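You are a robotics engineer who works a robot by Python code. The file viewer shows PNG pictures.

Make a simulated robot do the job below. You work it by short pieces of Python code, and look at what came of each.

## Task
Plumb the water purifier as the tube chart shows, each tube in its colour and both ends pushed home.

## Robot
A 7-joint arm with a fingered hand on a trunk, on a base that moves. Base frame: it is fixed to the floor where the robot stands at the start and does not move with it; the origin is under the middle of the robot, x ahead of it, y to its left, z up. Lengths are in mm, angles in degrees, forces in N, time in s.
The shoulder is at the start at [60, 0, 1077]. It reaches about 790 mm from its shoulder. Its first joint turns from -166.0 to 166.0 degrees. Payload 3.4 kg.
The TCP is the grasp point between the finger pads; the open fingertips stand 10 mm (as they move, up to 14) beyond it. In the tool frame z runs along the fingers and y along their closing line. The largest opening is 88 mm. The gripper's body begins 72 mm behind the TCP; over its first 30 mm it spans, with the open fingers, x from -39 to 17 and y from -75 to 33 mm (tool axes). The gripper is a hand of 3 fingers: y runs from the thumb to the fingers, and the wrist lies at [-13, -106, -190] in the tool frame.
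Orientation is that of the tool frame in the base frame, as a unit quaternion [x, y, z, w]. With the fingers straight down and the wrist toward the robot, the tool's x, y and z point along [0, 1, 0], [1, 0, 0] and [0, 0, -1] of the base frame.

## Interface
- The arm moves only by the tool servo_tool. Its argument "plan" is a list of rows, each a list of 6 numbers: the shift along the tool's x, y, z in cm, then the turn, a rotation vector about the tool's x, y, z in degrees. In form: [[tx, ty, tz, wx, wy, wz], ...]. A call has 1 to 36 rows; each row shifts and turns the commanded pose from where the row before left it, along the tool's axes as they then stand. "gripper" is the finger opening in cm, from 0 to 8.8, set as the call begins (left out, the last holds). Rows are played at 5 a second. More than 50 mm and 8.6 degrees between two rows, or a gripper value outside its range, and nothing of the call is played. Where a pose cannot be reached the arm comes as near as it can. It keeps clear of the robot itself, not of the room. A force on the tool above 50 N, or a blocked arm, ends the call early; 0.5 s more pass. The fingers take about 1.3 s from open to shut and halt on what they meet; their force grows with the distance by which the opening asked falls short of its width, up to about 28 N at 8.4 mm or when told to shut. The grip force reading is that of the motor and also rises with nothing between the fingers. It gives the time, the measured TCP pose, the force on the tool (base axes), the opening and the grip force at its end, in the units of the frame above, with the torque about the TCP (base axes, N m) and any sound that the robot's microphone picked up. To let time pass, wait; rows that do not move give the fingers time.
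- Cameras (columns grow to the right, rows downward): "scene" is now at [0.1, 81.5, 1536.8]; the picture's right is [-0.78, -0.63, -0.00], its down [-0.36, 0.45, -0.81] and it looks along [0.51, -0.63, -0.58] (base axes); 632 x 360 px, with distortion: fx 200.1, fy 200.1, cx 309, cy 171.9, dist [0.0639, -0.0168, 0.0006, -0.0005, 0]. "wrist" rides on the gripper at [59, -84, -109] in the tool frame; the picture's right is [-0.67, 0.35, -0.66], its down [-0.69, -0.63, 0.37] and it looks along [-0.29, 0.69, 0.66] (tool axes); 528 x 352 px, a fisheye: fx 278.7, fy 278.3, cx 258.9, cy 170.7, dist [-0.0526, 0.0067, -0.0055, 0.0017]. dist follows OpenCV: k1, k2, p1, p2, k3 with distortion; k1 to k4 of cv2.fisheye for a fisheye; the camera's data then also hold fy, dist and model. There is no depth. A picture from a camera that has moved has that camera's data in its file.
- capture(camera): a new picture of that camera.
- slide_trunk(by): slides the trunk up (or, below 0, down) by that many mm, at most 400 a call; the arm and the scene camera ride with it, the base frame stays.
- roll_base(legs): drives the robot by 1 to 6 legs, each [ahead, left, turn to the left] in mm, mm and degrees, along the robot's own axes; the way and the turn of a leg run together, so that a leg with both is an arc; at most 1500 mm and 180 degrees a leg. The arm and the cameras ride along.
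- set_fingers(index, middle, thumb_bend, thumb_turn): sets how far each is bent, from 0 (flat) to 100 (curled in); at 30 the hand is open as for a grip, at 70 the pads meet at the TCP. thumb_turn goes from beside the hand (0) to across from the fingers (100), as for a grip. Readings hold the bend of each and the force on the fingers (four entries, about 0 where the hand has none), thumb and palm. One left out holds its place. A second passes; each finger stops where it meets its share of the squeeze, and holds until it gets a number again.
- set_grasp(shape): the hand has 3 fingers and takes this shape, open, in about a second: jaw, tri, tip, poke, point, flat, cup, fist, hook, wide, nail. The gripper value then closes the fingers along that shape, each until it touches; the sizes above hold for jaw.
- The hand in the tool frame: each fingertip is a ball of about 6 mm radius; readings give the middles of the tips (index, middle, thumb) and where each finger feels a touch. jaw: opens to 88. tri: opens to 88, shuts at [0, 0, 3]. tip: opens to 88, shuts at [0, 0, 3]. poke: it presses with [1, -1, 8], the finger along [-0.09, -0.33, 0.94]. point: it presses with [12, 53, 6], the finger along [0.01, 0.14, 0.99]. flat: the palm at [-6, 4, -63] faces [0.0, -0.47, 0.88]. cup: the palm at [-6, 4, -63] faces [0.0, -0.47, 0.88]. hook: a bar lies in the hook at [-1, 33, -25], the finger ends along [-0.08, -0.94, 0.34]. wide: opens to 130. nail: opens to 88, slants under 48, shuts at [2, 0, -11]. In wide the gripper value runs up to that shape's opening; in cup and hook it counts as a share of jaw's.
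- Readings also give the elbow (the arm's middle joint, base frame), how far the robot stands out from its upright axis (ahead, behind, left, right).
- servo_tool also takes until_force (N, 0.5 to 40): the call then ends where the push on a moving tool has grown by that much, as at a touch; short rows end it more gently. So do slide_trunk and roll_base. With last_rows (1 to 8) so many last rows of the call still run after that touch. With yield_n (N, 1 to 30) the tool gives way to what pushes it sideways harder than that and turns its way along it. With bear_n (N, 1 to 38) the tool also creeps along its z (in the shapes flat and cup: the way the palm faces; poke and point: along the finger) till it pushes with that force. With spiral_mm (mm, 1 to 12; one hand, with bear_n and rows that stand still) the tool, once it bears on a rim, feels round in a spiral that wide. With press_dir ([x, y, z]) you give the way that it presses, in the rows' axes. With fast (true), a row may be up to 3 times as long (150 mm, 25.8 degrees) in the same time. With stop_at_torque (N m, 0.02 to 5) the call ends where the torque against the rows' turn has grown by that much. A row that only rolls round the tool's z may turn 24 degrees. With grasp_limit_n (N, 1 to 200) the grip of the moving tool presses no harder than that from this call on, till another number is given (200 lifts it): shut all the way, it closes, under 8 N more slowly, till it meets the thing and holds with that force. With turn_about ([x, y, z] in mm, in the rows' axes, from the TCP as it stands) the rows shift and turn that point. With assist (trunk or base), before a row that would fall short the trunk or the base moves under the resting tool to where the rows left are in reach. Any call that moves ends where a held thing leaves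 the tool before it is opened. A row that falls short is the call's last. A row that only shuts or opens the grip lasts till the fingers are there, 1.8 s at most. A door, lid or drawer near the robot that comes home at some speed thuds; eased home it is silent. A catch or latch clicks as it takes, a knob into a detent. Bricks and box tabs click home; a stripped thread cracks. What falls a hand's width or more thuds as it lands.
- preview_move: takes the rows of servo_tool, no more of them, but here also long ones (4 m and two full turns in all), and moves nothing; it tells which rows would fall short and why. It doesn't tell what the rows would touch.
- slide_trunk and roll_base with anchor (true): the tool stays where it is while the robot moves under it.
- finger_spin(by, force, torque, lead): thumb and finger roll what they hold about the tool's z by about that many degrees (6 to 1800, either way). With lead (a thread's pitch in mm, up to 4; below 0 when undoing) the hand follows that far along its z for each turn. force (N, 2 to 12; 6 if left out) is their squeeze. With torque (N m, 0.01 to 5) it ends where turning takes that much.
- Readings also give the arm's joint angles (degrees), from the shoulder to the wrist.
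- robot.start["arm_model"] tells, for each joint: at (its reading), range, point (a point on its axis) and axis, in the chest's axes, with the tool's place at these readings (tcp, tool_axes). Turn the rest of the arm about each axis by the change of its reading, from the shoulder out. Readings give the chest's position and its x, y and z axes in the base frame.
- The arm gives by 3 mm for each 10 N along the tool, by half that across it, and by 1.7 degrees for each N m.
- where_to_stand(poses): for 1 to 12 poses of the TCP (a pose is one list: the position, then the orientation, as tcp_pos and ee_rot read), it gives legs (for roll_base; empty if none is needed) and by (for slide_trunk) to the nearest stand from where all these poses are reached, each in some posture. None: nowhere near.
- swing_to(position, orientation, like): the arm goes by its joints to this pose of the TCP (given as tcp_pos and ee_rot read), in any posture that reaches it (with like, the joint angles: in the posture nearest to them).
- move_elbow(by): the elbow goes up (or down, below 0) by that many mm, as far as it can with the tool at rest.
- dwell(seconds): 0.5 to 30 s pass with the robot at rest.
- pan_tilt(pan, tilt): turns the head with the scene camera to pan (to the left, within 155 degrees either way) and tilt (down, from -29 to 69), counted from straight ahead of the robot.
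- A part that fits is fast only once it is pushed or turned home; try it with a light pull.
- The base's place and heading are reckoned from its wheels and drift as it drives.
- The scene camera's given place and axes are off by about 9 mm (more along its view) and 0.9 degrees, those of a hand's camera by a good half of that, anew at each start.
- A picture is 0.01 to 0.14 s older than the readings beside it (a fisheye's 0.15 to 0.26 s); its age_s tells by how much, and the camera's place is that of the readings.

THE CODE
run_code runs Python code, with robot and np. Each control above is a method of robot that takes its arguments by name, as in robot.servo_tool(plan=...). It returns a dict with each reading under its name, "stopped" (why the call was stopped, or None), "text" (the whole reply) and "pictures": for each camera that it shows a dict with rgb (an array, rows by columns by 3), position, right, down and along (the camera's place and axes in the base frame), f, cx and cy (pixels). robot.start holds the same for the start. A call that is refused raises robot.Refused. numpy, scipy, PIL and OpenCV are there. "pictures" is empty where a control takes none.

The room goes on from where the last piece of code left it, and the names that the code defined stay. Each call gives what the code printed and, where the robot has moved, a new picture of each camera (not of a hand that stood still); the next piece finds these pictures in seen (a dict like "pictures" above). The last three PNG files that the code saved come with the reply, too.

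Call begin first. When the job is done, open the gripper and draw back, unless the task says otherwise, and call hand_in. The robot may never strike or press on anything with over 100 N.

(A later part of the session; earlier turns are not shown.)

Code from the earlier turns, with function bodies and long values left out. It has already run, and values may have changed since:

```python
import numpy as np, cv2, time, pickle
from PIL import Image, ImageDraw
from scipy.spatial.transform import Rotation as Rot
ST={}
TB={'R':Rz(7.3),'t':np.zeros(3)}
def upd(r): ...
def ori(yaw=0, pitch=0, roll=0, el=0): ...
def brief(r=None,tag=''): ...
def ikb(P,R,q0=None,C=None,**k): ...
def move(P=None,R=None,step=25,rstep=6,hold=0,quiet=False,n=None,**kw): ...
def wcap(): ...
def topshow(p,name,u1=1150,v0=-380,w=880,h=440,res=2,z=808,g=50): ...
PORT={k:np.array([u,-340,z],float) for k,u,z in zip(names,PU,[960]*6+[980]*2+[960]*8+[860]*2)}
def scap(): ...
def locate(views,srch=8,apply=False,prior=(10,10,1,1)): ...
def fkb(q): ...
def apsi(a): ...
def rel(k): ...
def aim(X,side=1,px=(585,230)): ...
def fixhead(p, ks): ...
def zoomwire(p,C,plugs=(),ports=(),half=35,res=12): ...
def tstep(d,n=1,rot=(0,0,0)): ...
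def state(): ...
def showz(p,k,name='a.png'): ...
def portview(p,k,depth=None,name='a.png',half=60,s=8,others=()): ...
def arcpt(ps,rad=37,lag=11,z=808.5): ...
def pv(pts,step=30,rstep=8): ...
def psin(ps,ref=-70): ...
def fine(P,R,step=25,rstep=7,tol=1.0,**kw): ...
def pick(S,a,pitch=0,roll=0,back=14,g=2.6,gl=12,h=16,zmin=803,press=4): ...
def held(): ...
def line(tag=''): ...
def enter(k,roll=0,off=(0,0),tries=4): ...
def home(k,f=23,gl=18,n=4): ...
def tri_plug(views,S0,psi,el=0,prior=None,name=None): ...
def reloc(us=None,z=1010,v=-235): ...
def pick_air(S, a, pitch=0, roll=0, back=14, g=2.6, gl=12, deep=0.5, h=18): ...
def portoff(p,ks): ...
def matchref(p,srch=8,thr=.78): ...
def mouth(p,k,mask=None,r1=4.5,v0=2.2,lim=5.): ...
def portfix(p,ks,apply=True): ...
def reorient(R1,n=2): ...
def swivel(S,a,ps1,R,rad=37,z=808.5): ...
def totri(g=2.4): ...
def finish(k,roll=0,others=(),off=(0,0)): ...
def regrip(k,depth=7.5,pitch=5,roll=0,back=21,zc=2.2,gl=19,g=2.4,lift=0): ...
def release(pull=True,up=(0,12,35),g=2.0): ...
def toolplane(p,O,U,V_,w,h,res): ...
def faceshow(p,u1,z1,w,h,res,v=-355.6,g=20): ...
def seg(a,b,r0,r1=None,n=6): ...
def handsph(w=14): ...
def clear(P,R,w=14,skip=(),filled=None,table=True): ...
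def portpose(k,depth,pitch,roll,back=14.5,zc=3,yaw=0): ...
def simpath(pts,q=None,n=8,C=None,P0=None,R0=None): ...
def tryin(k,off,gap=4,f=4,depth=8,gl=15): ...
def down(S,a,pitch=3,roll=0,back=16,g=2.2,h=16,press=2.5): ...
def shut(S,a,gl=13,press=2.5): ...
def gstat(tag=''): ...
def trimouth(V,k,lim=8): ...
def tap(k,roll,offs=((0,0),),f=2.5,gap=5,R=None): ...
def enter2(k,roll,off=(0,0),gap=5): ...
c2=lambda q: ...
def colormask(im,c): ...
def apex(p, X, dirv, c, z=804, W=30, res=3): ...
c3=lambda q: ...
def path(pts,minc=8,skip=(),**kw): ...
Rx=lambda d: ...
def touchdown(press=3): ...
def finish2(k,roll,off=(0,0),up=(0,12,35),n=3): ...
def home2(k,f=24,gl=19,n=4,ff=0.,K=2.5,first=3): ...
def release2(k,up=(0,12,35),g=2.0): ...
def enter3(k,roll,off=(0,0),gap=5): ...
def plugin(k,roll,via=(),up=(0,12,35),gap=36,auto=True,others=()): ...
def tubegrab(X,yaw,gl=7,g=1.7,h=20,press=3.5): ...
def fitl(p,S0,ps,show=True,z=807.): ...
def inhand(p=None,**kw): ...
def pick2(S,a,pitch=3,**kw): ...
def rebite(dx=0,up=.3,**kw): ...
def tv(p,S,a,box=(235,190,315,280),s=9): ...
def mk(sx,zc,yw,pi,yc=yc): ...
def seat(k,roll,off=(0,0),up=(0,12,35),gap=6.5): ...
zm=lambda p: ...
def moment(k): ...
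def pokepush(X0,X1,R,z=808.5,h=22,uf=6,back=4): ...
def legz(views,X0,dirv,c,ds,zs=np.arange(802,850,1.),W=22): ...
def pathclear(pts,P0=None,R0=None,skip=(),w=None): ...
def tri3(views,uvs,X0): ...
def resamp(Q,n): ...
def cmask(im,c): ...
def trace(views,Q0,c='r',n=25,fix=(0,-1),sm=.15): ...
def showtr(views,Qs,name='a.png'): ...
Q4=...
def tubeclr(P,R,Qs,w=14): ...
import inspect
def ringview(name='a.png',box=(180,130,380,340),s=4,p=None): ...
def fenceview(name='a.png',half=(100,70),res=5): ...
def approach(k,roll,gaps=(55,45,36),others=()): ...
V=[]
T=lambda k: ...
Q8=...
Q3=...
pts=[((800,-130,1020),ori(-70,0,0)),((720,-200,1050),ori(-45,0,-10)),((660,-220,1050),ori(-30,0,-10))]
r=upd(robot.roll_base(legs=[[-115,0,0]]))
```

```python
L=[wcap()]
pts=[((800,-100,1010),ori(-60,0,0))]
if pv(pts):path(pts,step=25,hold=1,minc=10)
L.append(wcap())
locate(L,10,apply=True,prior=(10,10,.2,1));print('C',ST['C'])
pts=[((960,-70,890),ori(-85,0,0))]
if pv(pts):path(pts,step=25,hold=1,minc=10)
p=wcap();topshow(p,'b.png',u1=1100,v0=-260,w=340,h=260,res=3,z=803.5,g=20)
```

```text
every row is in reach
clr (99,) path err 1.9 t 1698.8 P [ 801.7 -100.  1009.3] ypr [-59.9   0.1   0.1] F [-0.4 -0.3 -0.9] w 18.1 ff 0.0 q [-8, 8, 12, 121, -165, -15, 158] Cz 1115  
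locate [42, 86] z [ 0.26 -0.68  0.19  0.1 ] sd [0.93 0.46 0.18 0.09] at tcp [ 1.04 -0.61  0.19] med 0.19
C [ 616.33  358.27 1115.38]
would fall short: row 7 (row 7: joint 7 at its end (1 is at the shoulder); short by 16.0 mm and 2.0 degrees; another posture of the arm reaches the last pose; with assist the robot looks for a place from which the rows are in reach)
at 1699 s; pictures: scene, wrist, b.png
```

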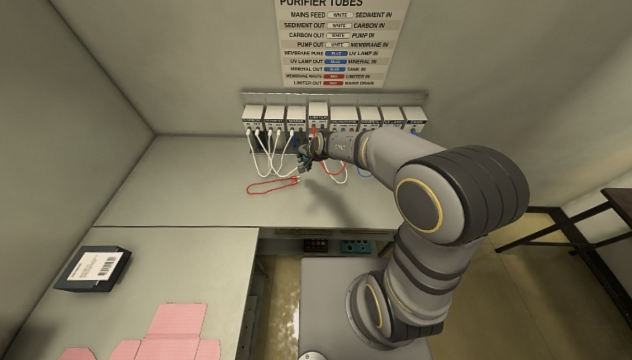

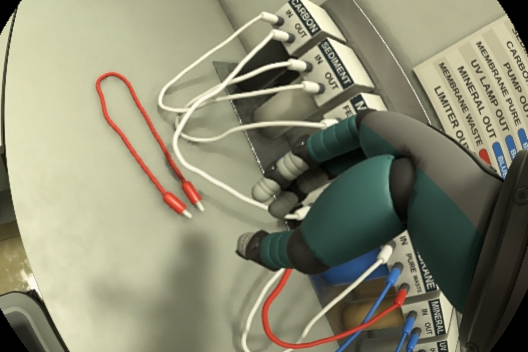

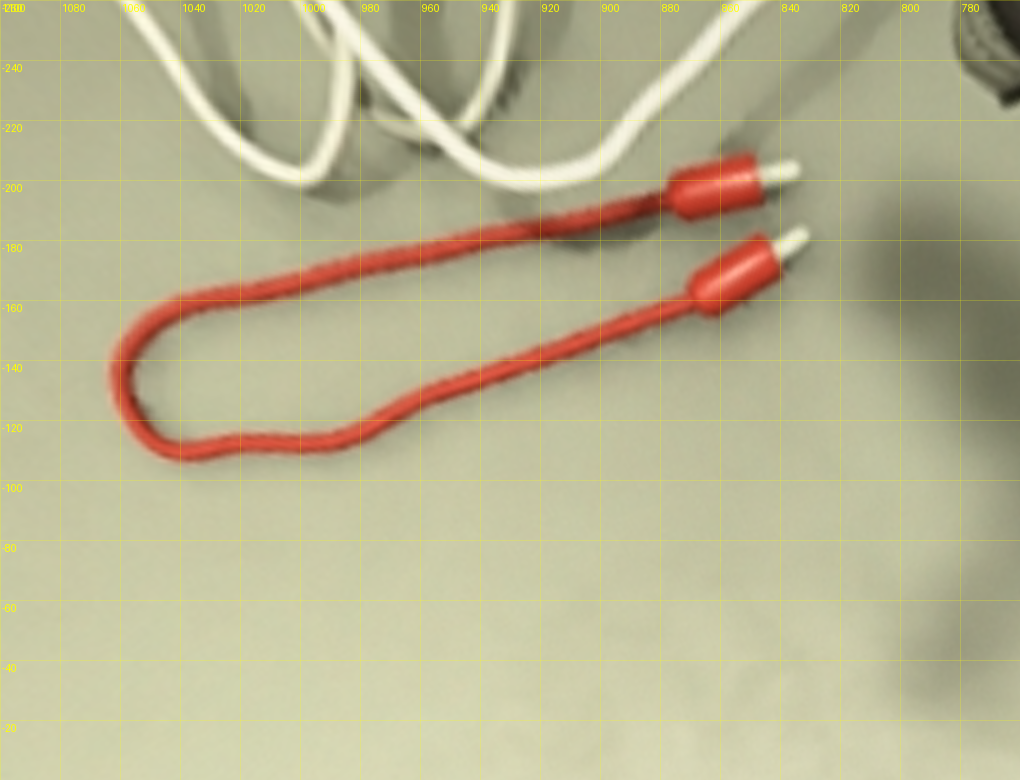

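```python
print(robot.start['arm_model']['range'])
Pm,Rm=np.array([820,-70,1000.]),ori(-75,0,0)
for q0 in ([-44,32,-44,138,-19,-17,48],[-8,8,12,121,15,15,-22],[-20,20,-10,125,-40,-15,40]):
    q,e=ikb(Pm,Rm,np.array(q0,float));print('==',q.round(),round(e,1))
    simpath([((1010,-110,830),ori(-88,0,0)),((975,-40,812),ori(-92,0,0)),((825,-115,812),ori(-84,3,0)),((825,-100,990),ori(-30,3,-10))],q=q,P0=Pm,R0=Rm)
```

```text
[[-164.0, 164.0], [-84.0, 118.0], [-147.0, 147.0], [2.0, 147.0], [-164.0, 164.0], [-115.0, 115.0], [-172.0, 172.0]]
== [-81.   9. -53. 126. -13.  13.  28.] 0.1
[1010. -110.  830.] q [-76  68 -41  77  12  23  54] maxstep 10 err 0.1 elbow [ 859.  222. 1188.] wrist [ 994.   -5. 1020.]
[975. -40. 812.] q [-91  65 -45  96  14  16  62] maxstep 3 err 0.0 elbow [ 865.  282. 1204.] wrist [ 966.   66. 1002.]
[ 825. -115.  812.] q [-61  52 -33 111  -1  -7  42] maxstep 5 err 0.0 elbow [ 807.  177. 1252.] wrist [ 811.  -10. 1002.]
[ 825. -100.  990.] q [ -13   15    1  121 -100  -30   66] maxstep 19 err 0.1 elbow [ 643.  199. 1358.] wrist [ 705.  -34. 1159.]
== [-40.   6. -10. 126. -36.  15.  48.] 0.1
[1010. -110.  830.] q [-58  60 -11  77 -45  28  91] maxstep 15 err 0.1 elbow [ 822.  166. 1217.] wrist [ 994.   -5. 1020.]
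[975. -40. 812.] q [-73  55 -22  96 -49  21 110] maxstep 3 err 0.0 elbow [ 837.  222. 1240.] wrist [ 966.   66. 1002.]
[ 825. -115.  812.] q [-75  63 -49 111 -56 -15 109] maxstep 5 err 0.1 elbow [ 847.  215. 1216.] wrist [ 811.  -10. 1002.]
[ 825. -100.  990.] q [-80  47 -79 121 -73 -67  69] maxstep 9 err 0.0 elbow [ 806.  233. 1287.] wrist [ 705.  -34. 1159.]
== [-43.   6. -14. 126. -34.  15.  47.] 0.1
[1010. -110.  830.] q [-60  60 -14  77 -40  27  88] maxstep 14 err 0.1 elbow [ 826.  172. 1216.] wrist [ 994.   -5. 1020.]
[975. -40. 812.] q [-75  56 -25  96 -43  20 106] maxstep 3 err 0.0 elbow [ 841.  230. 1237.] wrist [ 966.   66. 1002.]
[ 825. -115.  812.] q [-73  60 -46 111 -52 -12 102] maxstep 4 err 0.0 elbow [ 840.  208. 1224.] wrist [ 811.  -10. 1002.]
[ 825. -100.  990.] q [-78  42 -75 121 -76 -62  67] maxstep 8 err 0.0 elbow [ 788.  230. 1304.] wrist [ 705.  -34. 1159.]
at 1699 s; pictures: none, as the robot has not moved
```

```python
def swingb(P,R,like):
    Pb=TB['R'].T@(np.array(P,float)-TB['t']);qb=Rot.from_matrix(TB['R'].T@R).as_quat()
    r=upd(robot.swing_to(position=Pb.tolist(),orientation=qb.tolist(),like=[float(x) for x in like]));brief(r,'swing');return r
print(TB['R'].T@(ST['P']-TB['t']),ST['r']['tcp_pos'])
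pts=[((800,-90,1060),ori(-55,0,0))]
if pv(pts):
    path(pts,step=25,hold=1,minc=10)
    q,e=ikb(np.array([850,-80,1030.]),ori(-70,0,0),np.array([-43,6,-14,126,-34,15,47.]));print(q.round(),e)
    swingb((850,-80,1030),ori(-70,0,0),q)
pts=[((960,-70,890),ori(-85,0,0))]
if pv(pts):path(pts,step=25,hold=1,minc=10)
p=wcap();topshow(p,'b.png',u1=1100,v0=-260,w=340,h=260,res=3,z=803.5,g=20)
```

```text
[ 783.7 -204.2 1009.8] [783.7, -204.2, 1009.8]
every row is in reach
clr (99,) path err 0.7 t 1699.9 P [ 799.5  -89.5 1060.4] ypr [-55.3   0.2  -0.1] F [-1.1  0.7  1.3] w 18.1 ff 0.0 q [-6, 1, 13, 119, -160, -26, 150] Cz 1115  
[-40.   6.  -8. 119. -21.  20.  31.] 0.06323870428327118
swing t 1702.8 P [ 849.4  -80.4 1030. ] ypr [-70.    0.   -0.2] F [0.5 0.3 0.7] w 18.1 ff 0.1 q [-33, 6, -1, 119, -23, 20, 33] Cz 1115  
every row is in reach
clr (99,) path err 1.1 t 1704.9 P [961.  -70.1 889.6] ypr [-84.9   0.1  -0. ] F [ 0.3 -0.5 -0.7] w 18.1 ff 0.0 q [-68, 41, -22, 101, -43, 20, 88] Cz 1115
at 1705 s; pictures: scene, wrist, b.png
```

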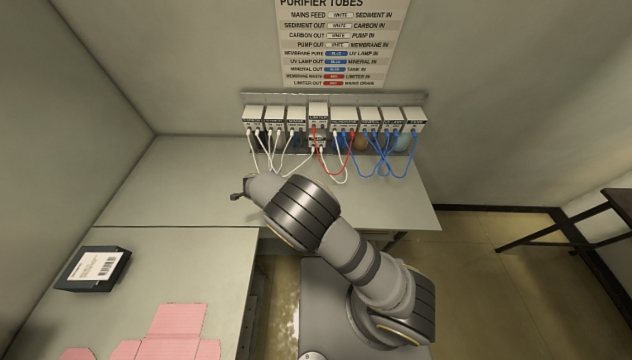

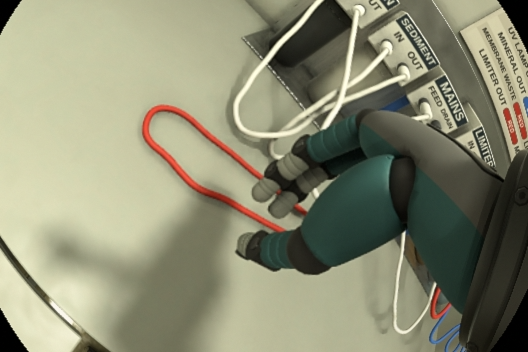

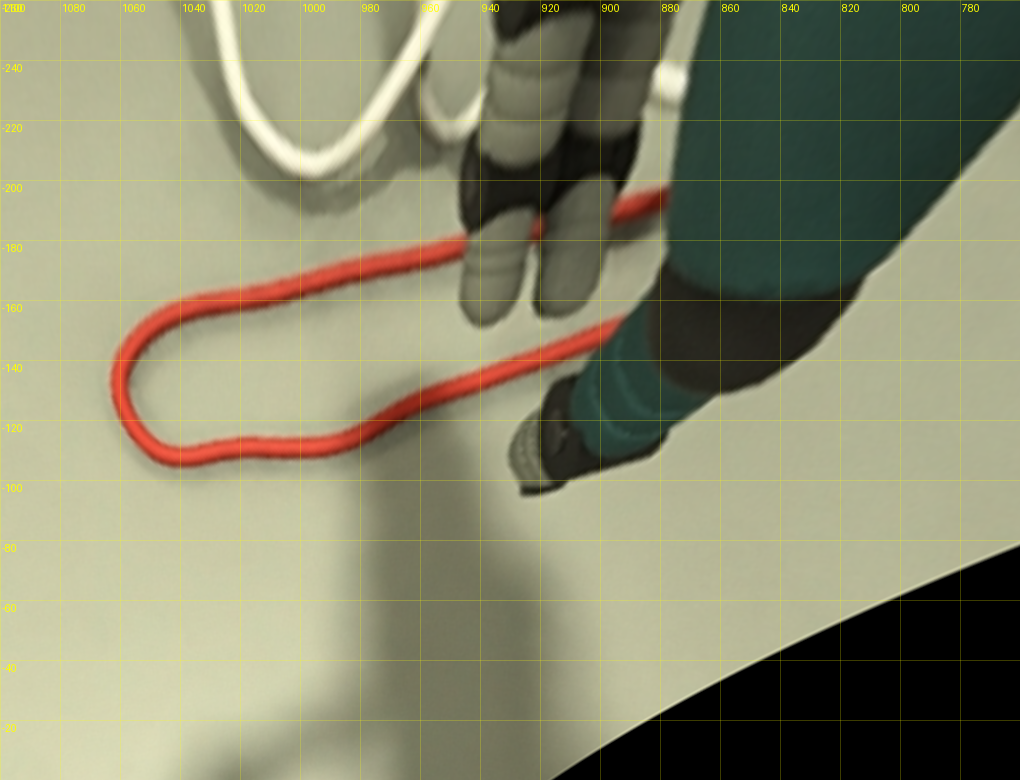

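```python
print(tubeclr(np.array([1008,-111,810.]),ori(-90,0,0),[Q3]))
path([((1005,-100,850),ori(-90,0,0))],step=20,hold=0,minc=10)
tubegrab((1008,-111),-90)
pts=[(ST['P']+[0,0,3],ST['R']),((985,-42,813),ori(-92,0,0))]
if pv(pts):path(pts,step=6,rstep=2,hold=2,until_force=5,minc=5)
gstat()
p=wcap();s=scap();Image.fromarray(s['rgb']).crop((200,90,460,250)).resize((1040,640),Image.BICUBIC).save('a.png')
```

```text
[(65, 'finger', [938, -188, 873])]
clr (99,) path err 1.9 t 1706.2 P [1004.   -98.5  849.6] ypr [-90.1   0.2   0.4] F [-0.1  0.2  0.1] w 18.1 ff 0.1 q [-62, 56, -16, 81, -37, 28, 87] Cz 1115  
touch z 809.9 [-0.3 -0.   4.1] [0.2, 0.1, 0.1, 0.1, 3.6, 0.0] [None, None, [1.6, -19.0, 8.9]]
shut t 1712.1 P [1009.  -113.9  810.9] ypr [-90.1  -0.3  -0.3] F [-0.9 -0.1  8.5] w 0.2 ff 7.1 q [-61, 64, -17, 74, -37, 26, 89] Cz 1115  
 w 0.2 tips [[8.1, 3.3, 3.0], [-6.4, 4.0, 5.4], [0.1, -8.7, 4.3]] dz [] ff [0.0, 0.1] 0.0
every row is in reach
clr (np.float64(65.0), 'table', 'body') path err 2.3 t 1716.3 P [983.4 -40.5 813.8] ypr [-91.8   0.2   0.4] F [ 0.5 -2.2  3.8] w 0.2 ff 7.5 q [-76, 56, -25, 94, -38, 21, 102] Cz 1115  
 w 0.2 tips [[7.8, 1.5, 3.3], [-7.3, 5.3, 4.5], [0.2, -6.3, 4.1]] dz [] ff [0.1, 0.1] 0.0
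at 1717 s; pictures: scene, wrist, a.png
```

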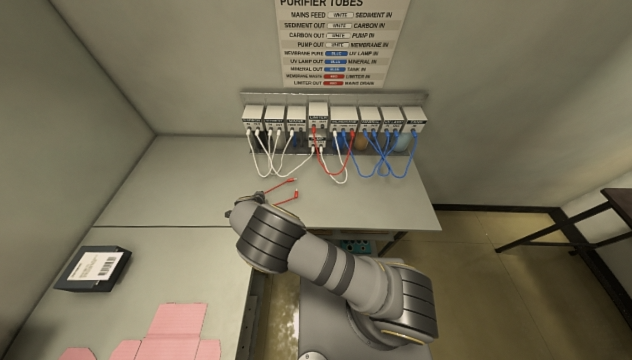

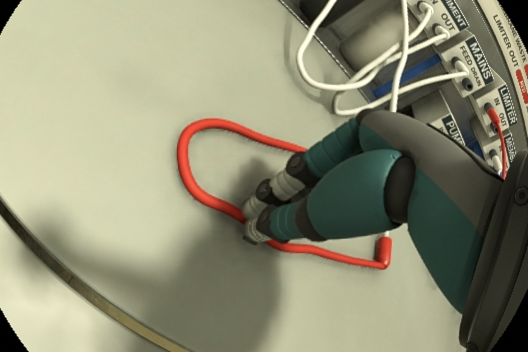

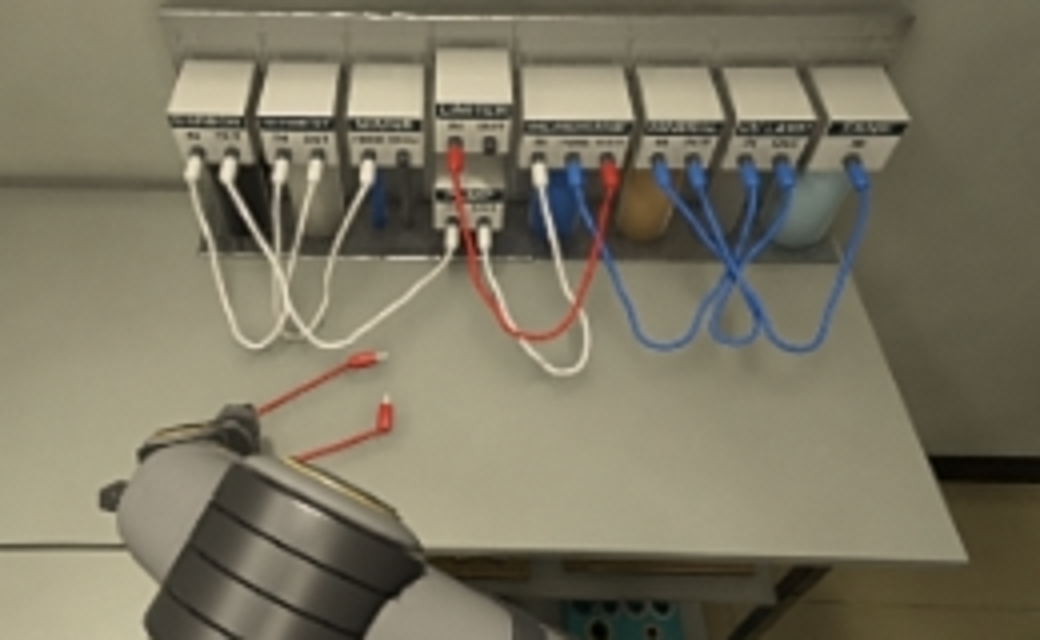

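```python
pts=[(ST['P']+[0,0,2],ST['R']),((940,-50,815.5),ori(-112,0,0))]
if pv(pts):path(pts,step=6,rstep=2,hold=2,until_force=5,minc=5)
p=wcap();s=scap();Image.fromarray(s['rgb']).crop((200,90,460,250)).resize((1040,640),Image.BICUBIC).save('a.png')
topshow(s,'b.png',u1=1100,v0=-260,w=440,h=300,res=2,z=805,g=20)
```

```text
every row is in reach
clr (np.float64(67.5), 'table', 'body') path err 2.8 t 1720.0 P [940.4 -48.5 813.2] ypr [-112.    -0.1   -0.1] F [ 0.7 -0.7  0.8] w 0.2 ff 7.4 q [-75, 57, -26, 94, -30, 31, 110] Cz 1115
at 1720 s; pictures: scene, wrist, a.png, b.png
```

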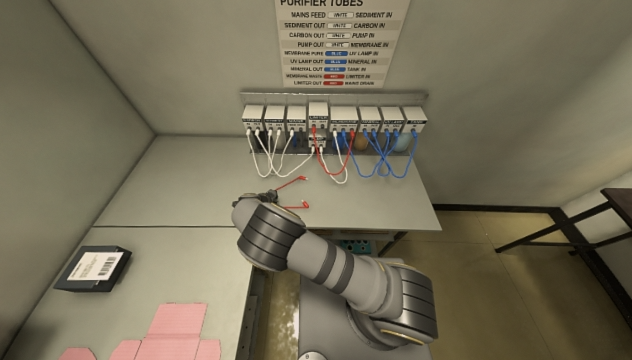

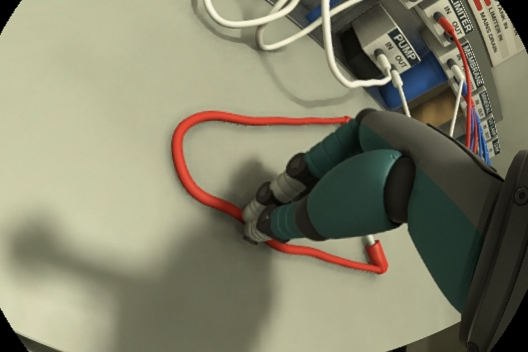

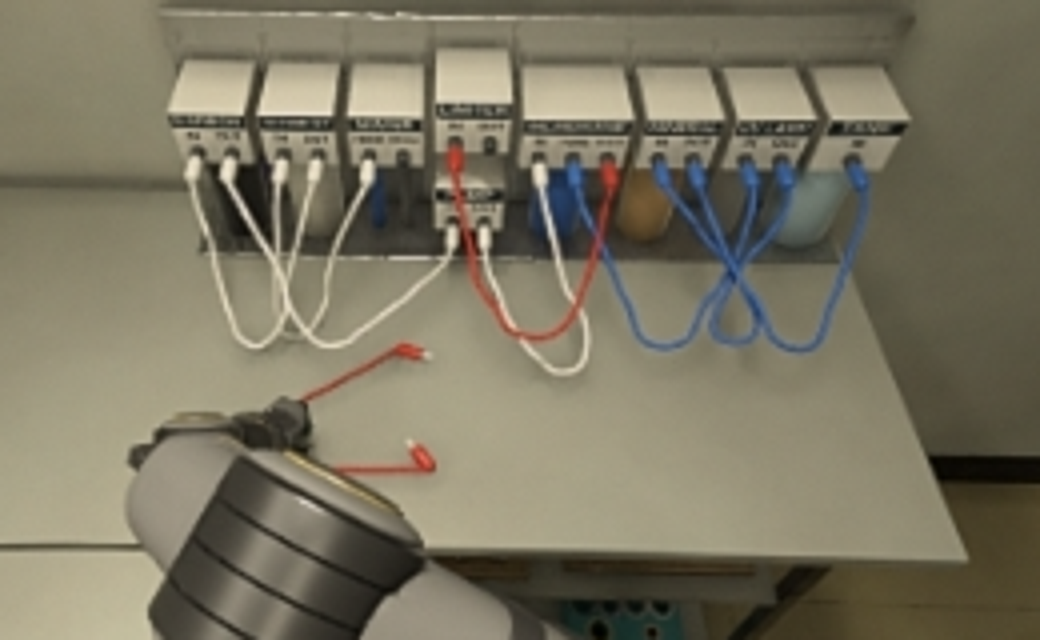

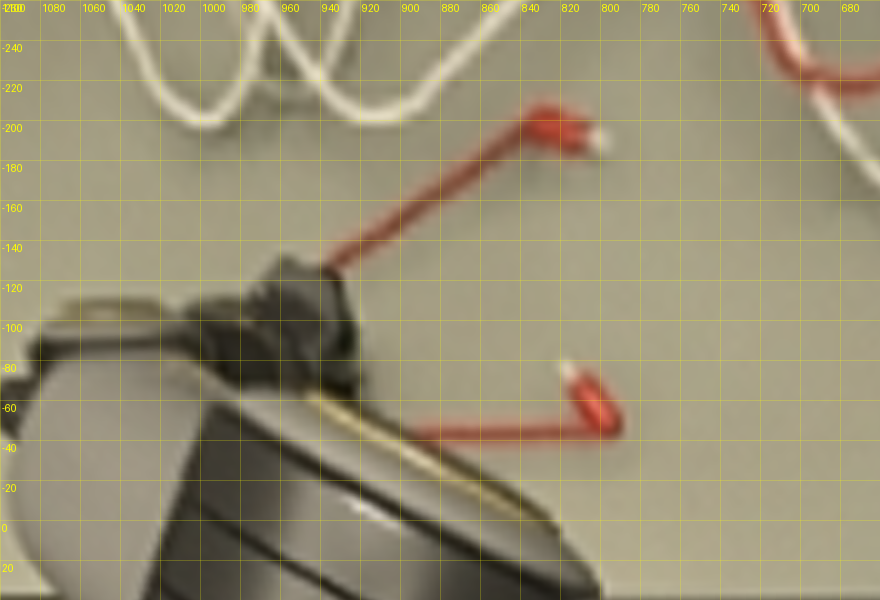

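```python
r=upd(robot.servo_tool(plan=[[0]*6]*2,gripper=1.7))
move(ST['P']+[0,0,45],step=12,quiet=True)
pts=[((820,-60,900),ori(-80,0,0))]
if pv(pts):path(pts,step=25,hold=1,minc=10)
p=wcap();topshow(p,'b.png',u1=1060,v0=-260,w=340,h=280,res=3,z=803.5,g=20)
```

```text
every row is in reach
clr (99,) path err 3.0 t 1724.2 P [822.3 -59.9 901.9] ypr [-80.2  -0.1  -0.2] F [ 0.1 -0.5  0.9] w 16.3 ff 0.0 q [-82, 33, -52, 130, -54, -8, 90] Cz 1115
at 1724 s; pictures: scene, wrist, b.png
```

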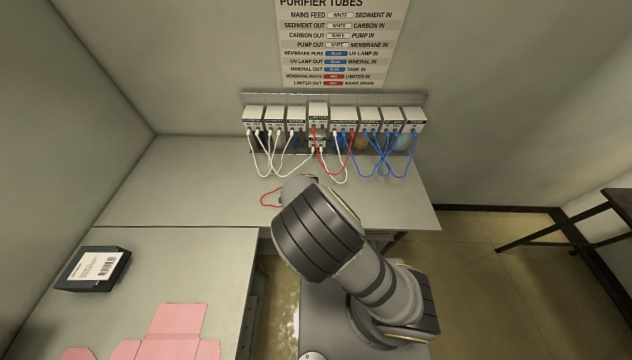

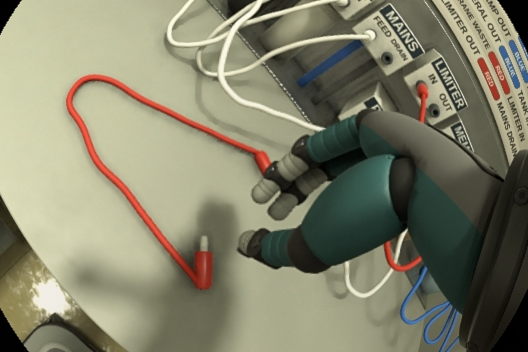

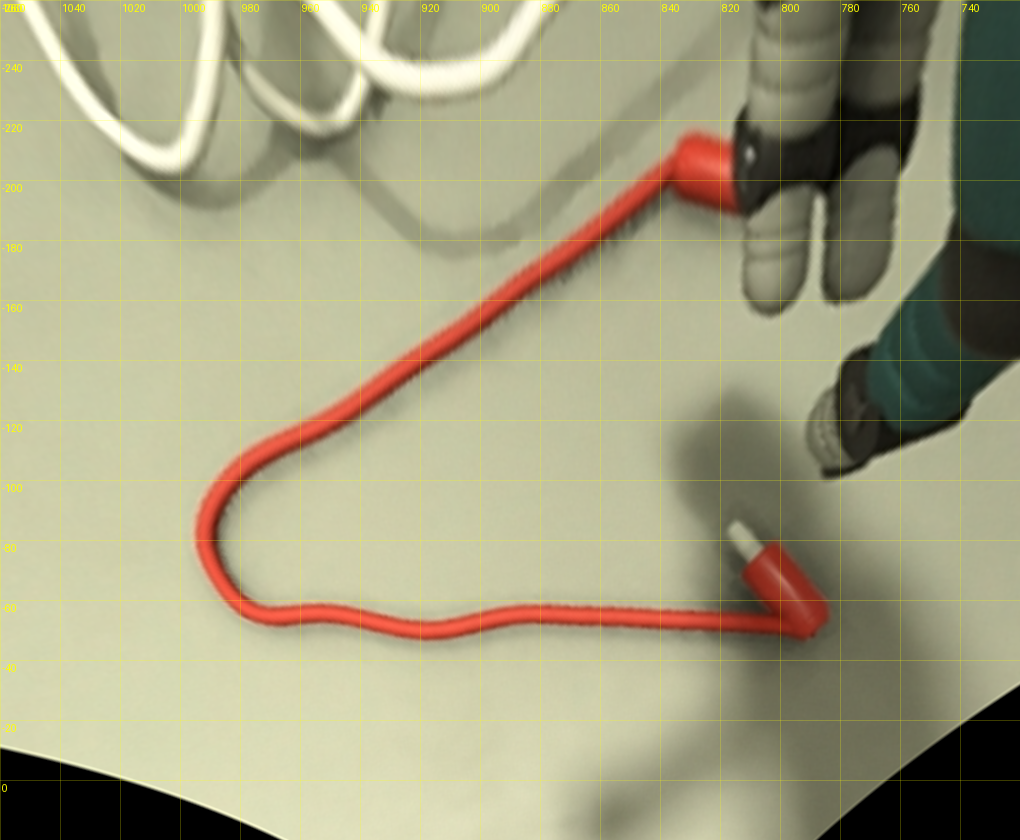

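```python
for X,y in (((940,-127),-58),((946,-123),-62),((930,-134),-70)):print(tubeclr(np.array([X[0],X[1],810.]),ori(y,0,0),[Q3],w=17))
pts=[((935,-105,860),ori(-62,0,0))]
if pv(pts):path(pts,step=25,hold=0,minc=10)
p=wcap();topshow(p,'b.png',u1=1060,v0=-260,w=340,h=280,res=3,z=803.5,g=20)
```

```text
[(15, 'finger', [929, -178, 864])]
[(21, 'finger', [929, -178, 864])]
[(0, 'finger', [921, -174, 859])]
every row is in reach
clr (99,) path err 2.4 t 1725.9 P [ 933.8 -104.1  858.1] ypr [-62.3  -0.1   0.3] F [-0.8  0.4  0.6] w 16.3 ff 0.2 q [-61, 46, -28, 103, -78, -8, 101] Cz 1115
at 1726 s; pictures: scene, wrist, b.png
```

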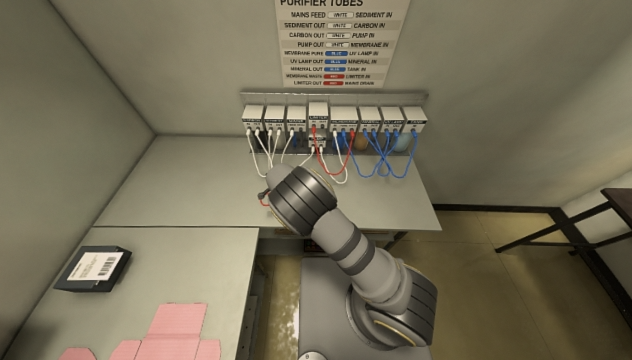

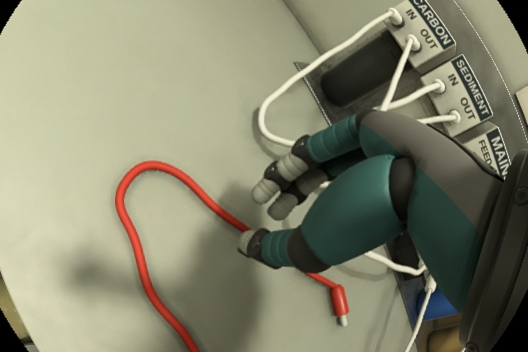

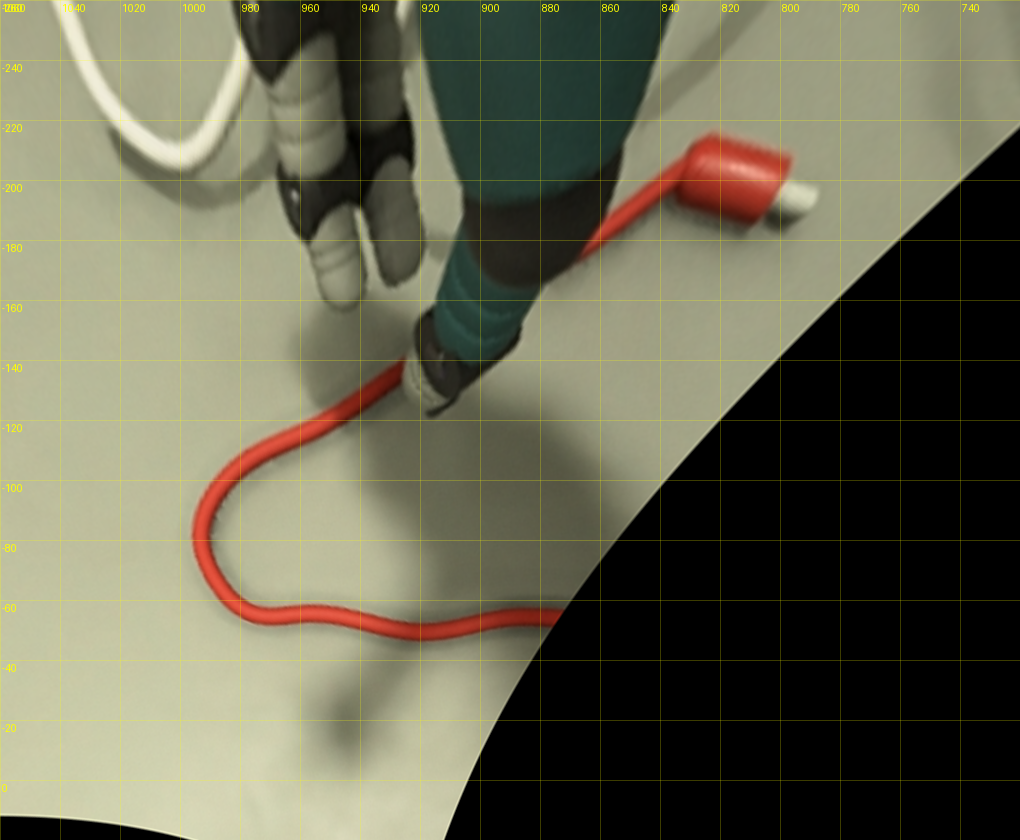

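```python
tubegrab((940,-128),-58,h=18)
pts=[(ST['P']+[0,0,5],ST['R']),((975,-100,815.5),ori(-60,0,0)),((945,-85,815.5),ori(-76,0,0))]
if pv(pts):path(pts,step=6,rstep=2,hold=2,until_force=5,minc=5)
gstat()
p=wcap();s=scap();topshow(s,'b.png',u1=1100,v0=-260,w=440,h=300,res=2,z=805,g=20)
```

```text
touch z 809.2 [-0.3 -0.9  2.8] [0.0, 0.0, 0.1, 0.0, 2.9, 0.0] [None, None, [2.9, -16.7, 9.7]]
shut t 1732.5 P [ 941.1 -128.9  812.2] ypr [-58.3   0.   -0.1] F [-1.4  1.7  5.7] w 0.2 ff 6.8 q [-59, 59, -30, 94, -67, -14, 91] Cz 1115  
 w 0.2 tips [[7.7, 1.3, 3.7], [-6.3, 3.9, 4.6], [-0.3, -8.0, 3.7]] dz [] ff [0.0, 0.0] 0.0
every row is in reach
clr (np.float64(67.5), 'table', 'body') path err 1.7 t 1737.1 P [944.6 -85.  813.9] ypr [-75.6   0.1   0.1] F [ 0.3 -0.2  0.7] w 0.2 ff 7.6 q [-70, 55, -30, 101, -56, 0, 101] Cz 1115  
 w 0.2 tips [[7.1, -1.3, 1.6], [-8.1, 0.0, 3.3], [0.3, 0.7, 2.4]] dz [] ff [0.1, 0.1] 0.0
at 1737 s; pictures: scene, wrist, b.png
```

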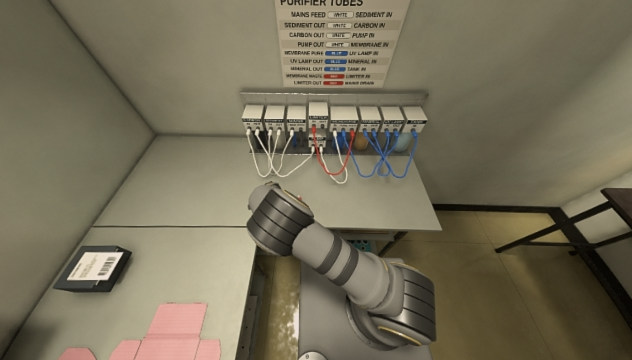

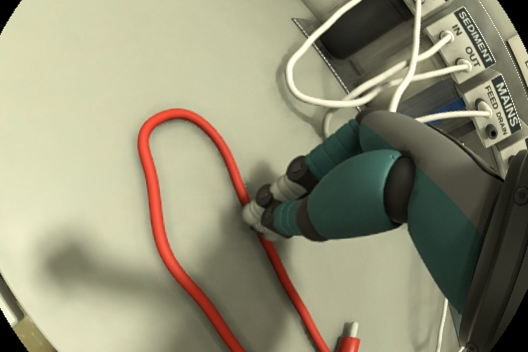

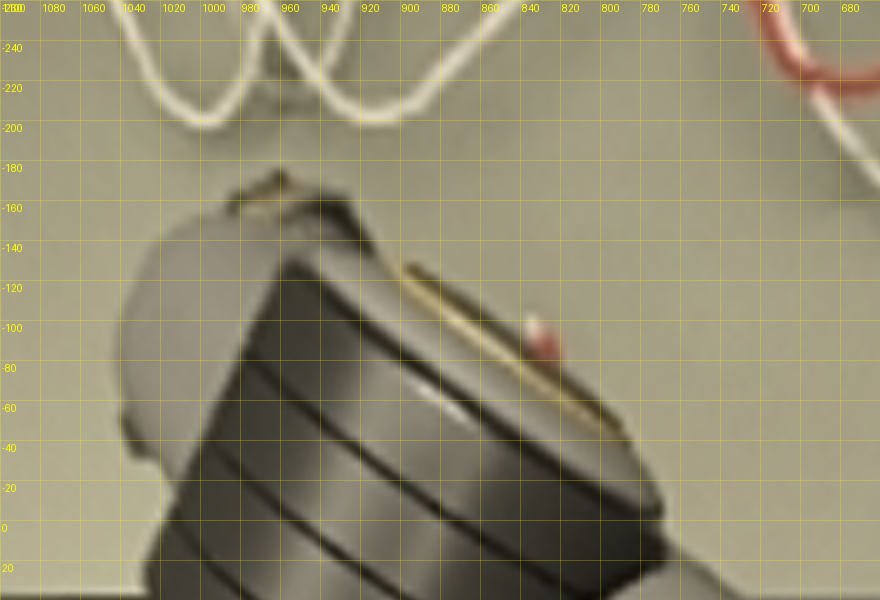

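```python
r=upd(robot.servo_tool(plan=[[0]*6]*2,gripper=1.7))
move(ST['P']+[0,0,45],step=12,quiet=True)
pts=[((790,-70,920),ori(-70,0,0))]
if pv(pts):path(pts,step=25,hold=1,minc=10)
p=wcap();topshow(p,'b.png',u1=1060,v0=-220,w=340,h=280,res=3,z=803.5,g=20)
```

```text
every row is in reach
clr (99,) path err 0.9 t 1742.3 P [789.5 -69.9 919.2] ypr [-70.2  -0.4   0.1] F [0.5 0.1 0.5] w 16.3 ff 0.0 q [-75, 27, -55, 132, -67, -16, 84] Cz 1115
at 1742 s; pictures: scene, wrist, b.png
```

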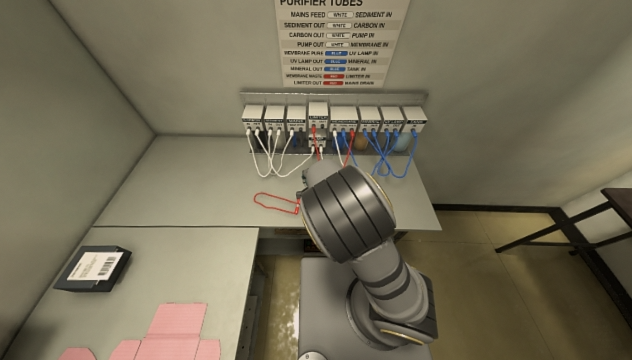

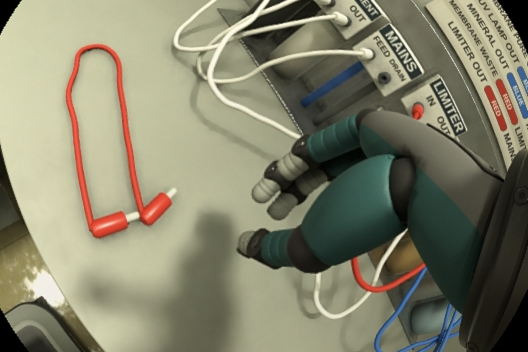

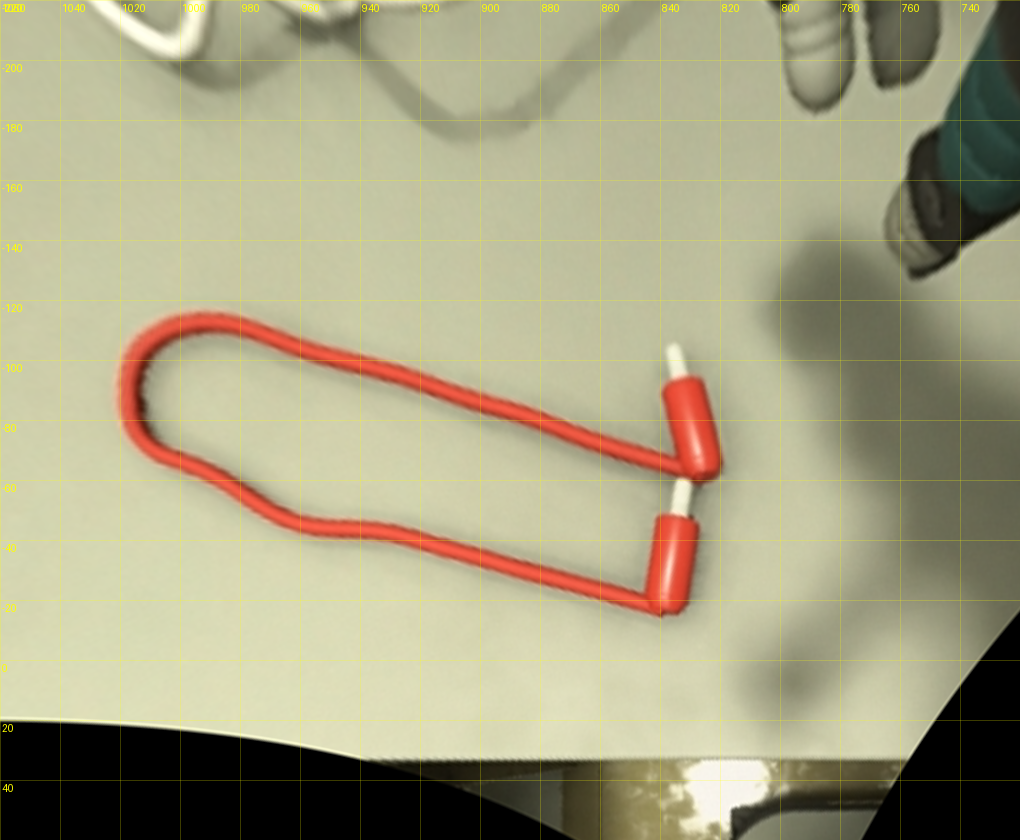

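```python
R=ori(-65,0,0)
pts=[((985,-85,860),R)]
print(pv(pts+[((1065,-105,811),R)]))
path(pts,step=25,hold=0,minc=10)
pokepush((996,-89),(1066,-106),R,z=807.3)
totri(2.1)
pts=[((840,-70,890),ori(-95,0,0))]
if pv(pts):path(pts,step=25,hold=1,minc=10)
p=wcap();topshow(p,'b.png',u1=1100,v0=-220,w=340,h=280,res=3,z=803.5,g=20)
```

```text
every row is in reach
True
clr (99,) path err 1.2 t 1744.7 P [985.  -84.1 859.2] ypr [-64.9   0.2   0.1] F [0.2 0.3 0.2] w 16.3 ff 0.1 q [-50, 46, -6, 97, -70, 11, 91] Cz 1115  
clr (np.float64(84.8), 'table', 'body') path err 2.0 t 1747.3 P [994.7 -86.7 834.5] ypr [-64.9   0.2   0.1] F [-0.6  0.3 -1. ] w 0.0 ff 0.0 q [-54, 51, -10, 93, -72, 9, 96] Cz 1115  
clr (np.float64(62.8), 'table', 'body') path err 3.0 t 1749.2 P [993.7 -87.9 808.3] ypr [-65.1  -0.2  -0.1] F [-0.2 -0.2 -1.1] w 0.0 ff 0.1 q [-62, 57, -20, 92, -73, 2, 105] Cz 1115  
clr (np.float64(60.7), 'table', 'body') path err 2.1 t 1753.0 P [1063.3 -102.   812.5] ypr [-65.1  -0.2  -0.1] F [-0.3 -0.4  0.7] w 0.0 ff 0.0 q [-46, 65, 6, 70, -63, 22, 79] Cz 1115  
every row is in reach
clr (99,) path err 2.5 t 1760.1 P [838.4 -71.9 890.7] ypr [-94.6  -0.4  -0.3] F [ 0.3  1.5 -0.2] w 22.7 ff 0.0 q [-54, 29, -17, 122, -80, 18, 122] Cz 1114
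at 1760 s; pictures: scene, wrist, b.png
```

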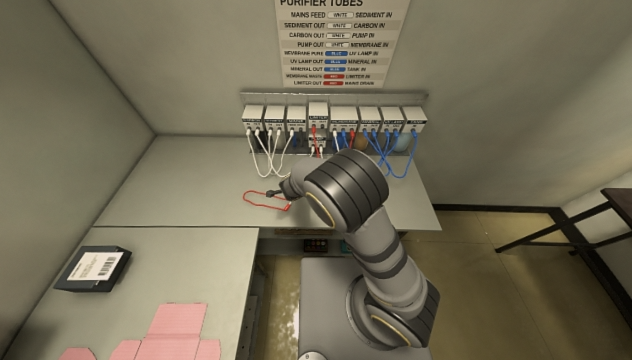

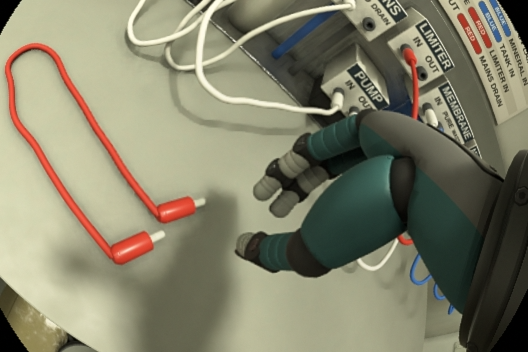

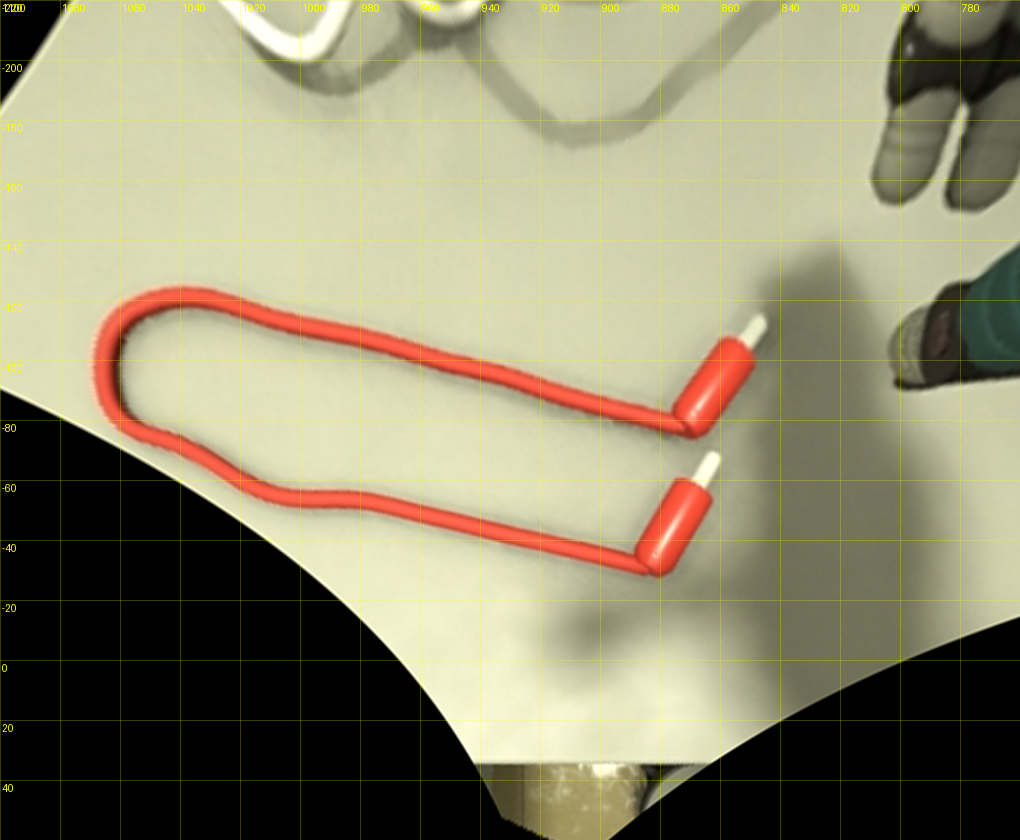

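```python
R=ori(-58,0,0)
pts=[((1030,-95,860),R)]
ok=pv(pts+[((1050,-100,811),R),((1118,-110,811),R)])
if ok:
    path(pts,step=25,hold=0,minc=10)
    pokepush((1046,-98),(1118,-110),R,z=807.3)
    totri(2.1)
    pts=[((880,-85,875),ori(-80,0,0))]
    if pv(pts):path(pts,step=25,hold=1,minc=10)
    p=wcap();topshow(p,'b.png',u1=1140,v0=-220,w=340,h=280,res=3,z=803.5,g=20)
```

```text
every row is in reach
clr (99,) path err 3.3 t 1762.3 P [1031.4  -97.   857.8] ypr [-58.3   0.2   0.5] F [0.3 0.5 0.4] w 22.7 ff 0.1 q [-40, 52, 10, 84, -65, 18, 72] Cz 1114  
clr (np.float64(84.8), 'table', 'body') path err 1.9 t 1764.8 P [1041.5  -95.4  833.4] ypr [-58.   -0.2   0.3] F [ 0.5 -0.3 -0.7] w 0.1 ff 0.0 q [-43, 57, 7, 80, -67, 15, 75] Cz 1114  
clr (np.float64(62.8), 'table', 'body') path err 2.5 t 1766.5 P [1043.7  -93.6  809.3] ypr [-58.   -0.1  -0.2] F [ 0.4  0.2 -0.2] w 0.1 ff 0.0 q [-47, 61, 2, 79, -70, 12, 82] Cz 1114  
clr (np.float64(61.6), 'table', 'body') path err 1.3 t 1770.0 P [1114.8 -107.9  812. ] ypr [-58.    0.   -0.2] F [-0.7  1.1  1.1] w 0.1 ff 0.0 q [-44, 77, 18, 48, -59, 29, 58] Cz 1114  
every row is in reach
clr (99,) path err 1.0 t 1777.3 P [881.  -85.3 875.2] ypr [-80.   -0.    0.5] F [-0.6 -0.5 -0.2] w 22.2 ff 0.1 q [-49, 34, -12, 115, -90, 12, 119] Cz 1114
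at 1777 s; pictures: scene, wrist, b.png
```

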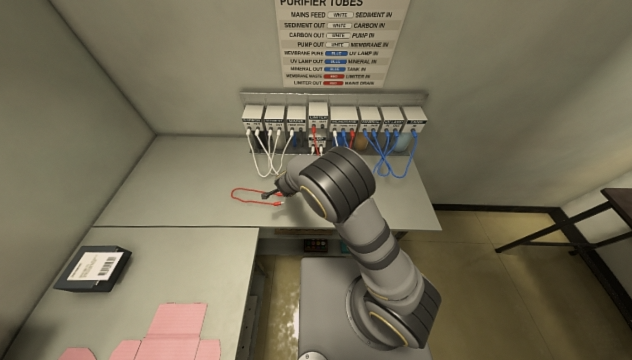

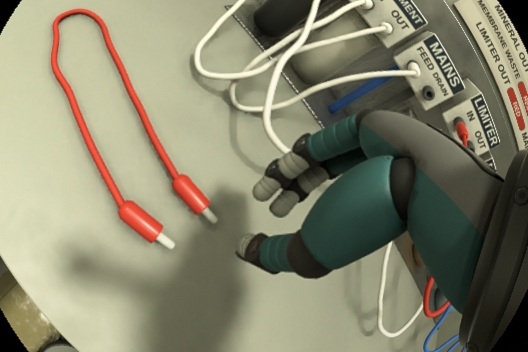

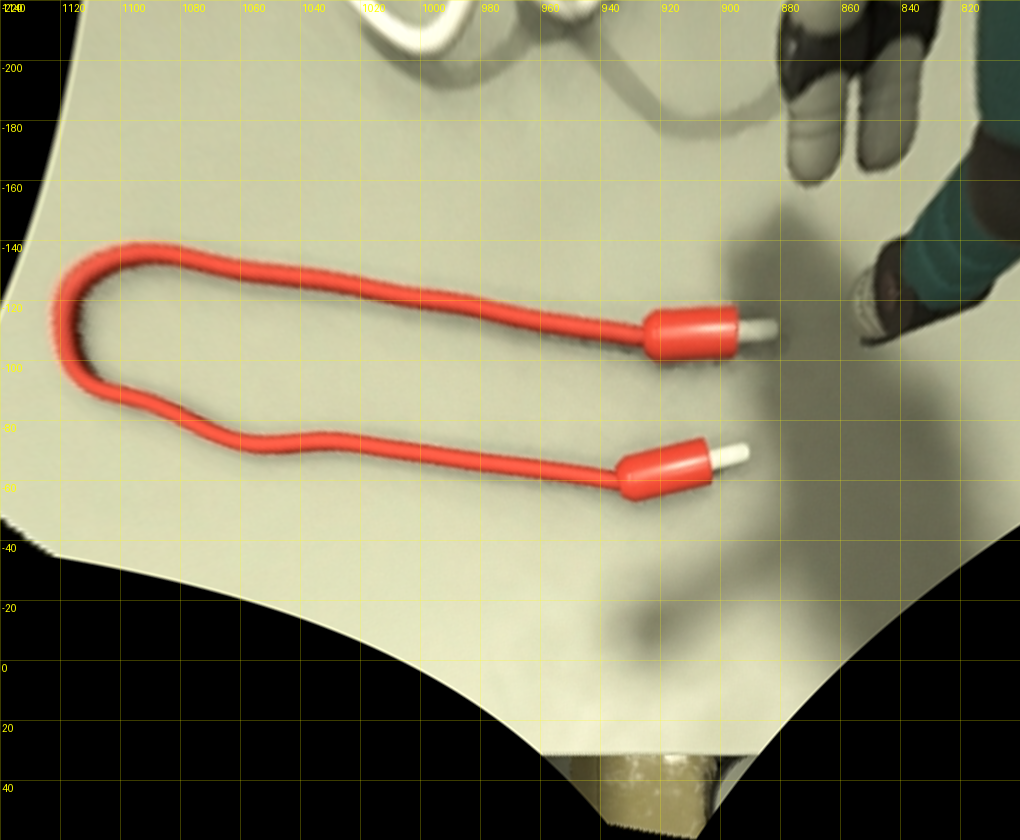

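```python
S,av=fitl(p,(896,-107),-87)
print(tubeclr(S-av*18.5+[0,0,3],ori(apsi(av)[0],3,0),[Q3],w=21))
path([((892,-100,848),ori(-87,3,0))],step=15,hold=1,minc=8)
p=wcap();S2,av2=fitl(p,S,apsi(av)[0])
```

```text
fit S [ 895.63 -107.16  807.03] a [-0.998, -0.063, 0.001] psi,el [-86.4   0.1] n [[20, 10, 6, 3, 0]] rms 0.55
[(20, 'finger', [908, -171, 853])]
clr (99,) path err 1.1 t 1778.7 P [891.8 -99.7 849.1] ypr [-87.    3.   -0.4] F [ 0.1 -0.6 -0.9] w 22.2 ff 0.1 q [-49, 43, -9, 106, -79, 20, 114] Cz 1114  
fit S [ 896.27 -105.33  807.03] a [-0.998, -0.058, 0.002] psi,el [-86.7   0.1] n [[20, 10, 6, 3, 0]] rms 0.49
at 1779 s; pictures: scene, wrist, f.png
```

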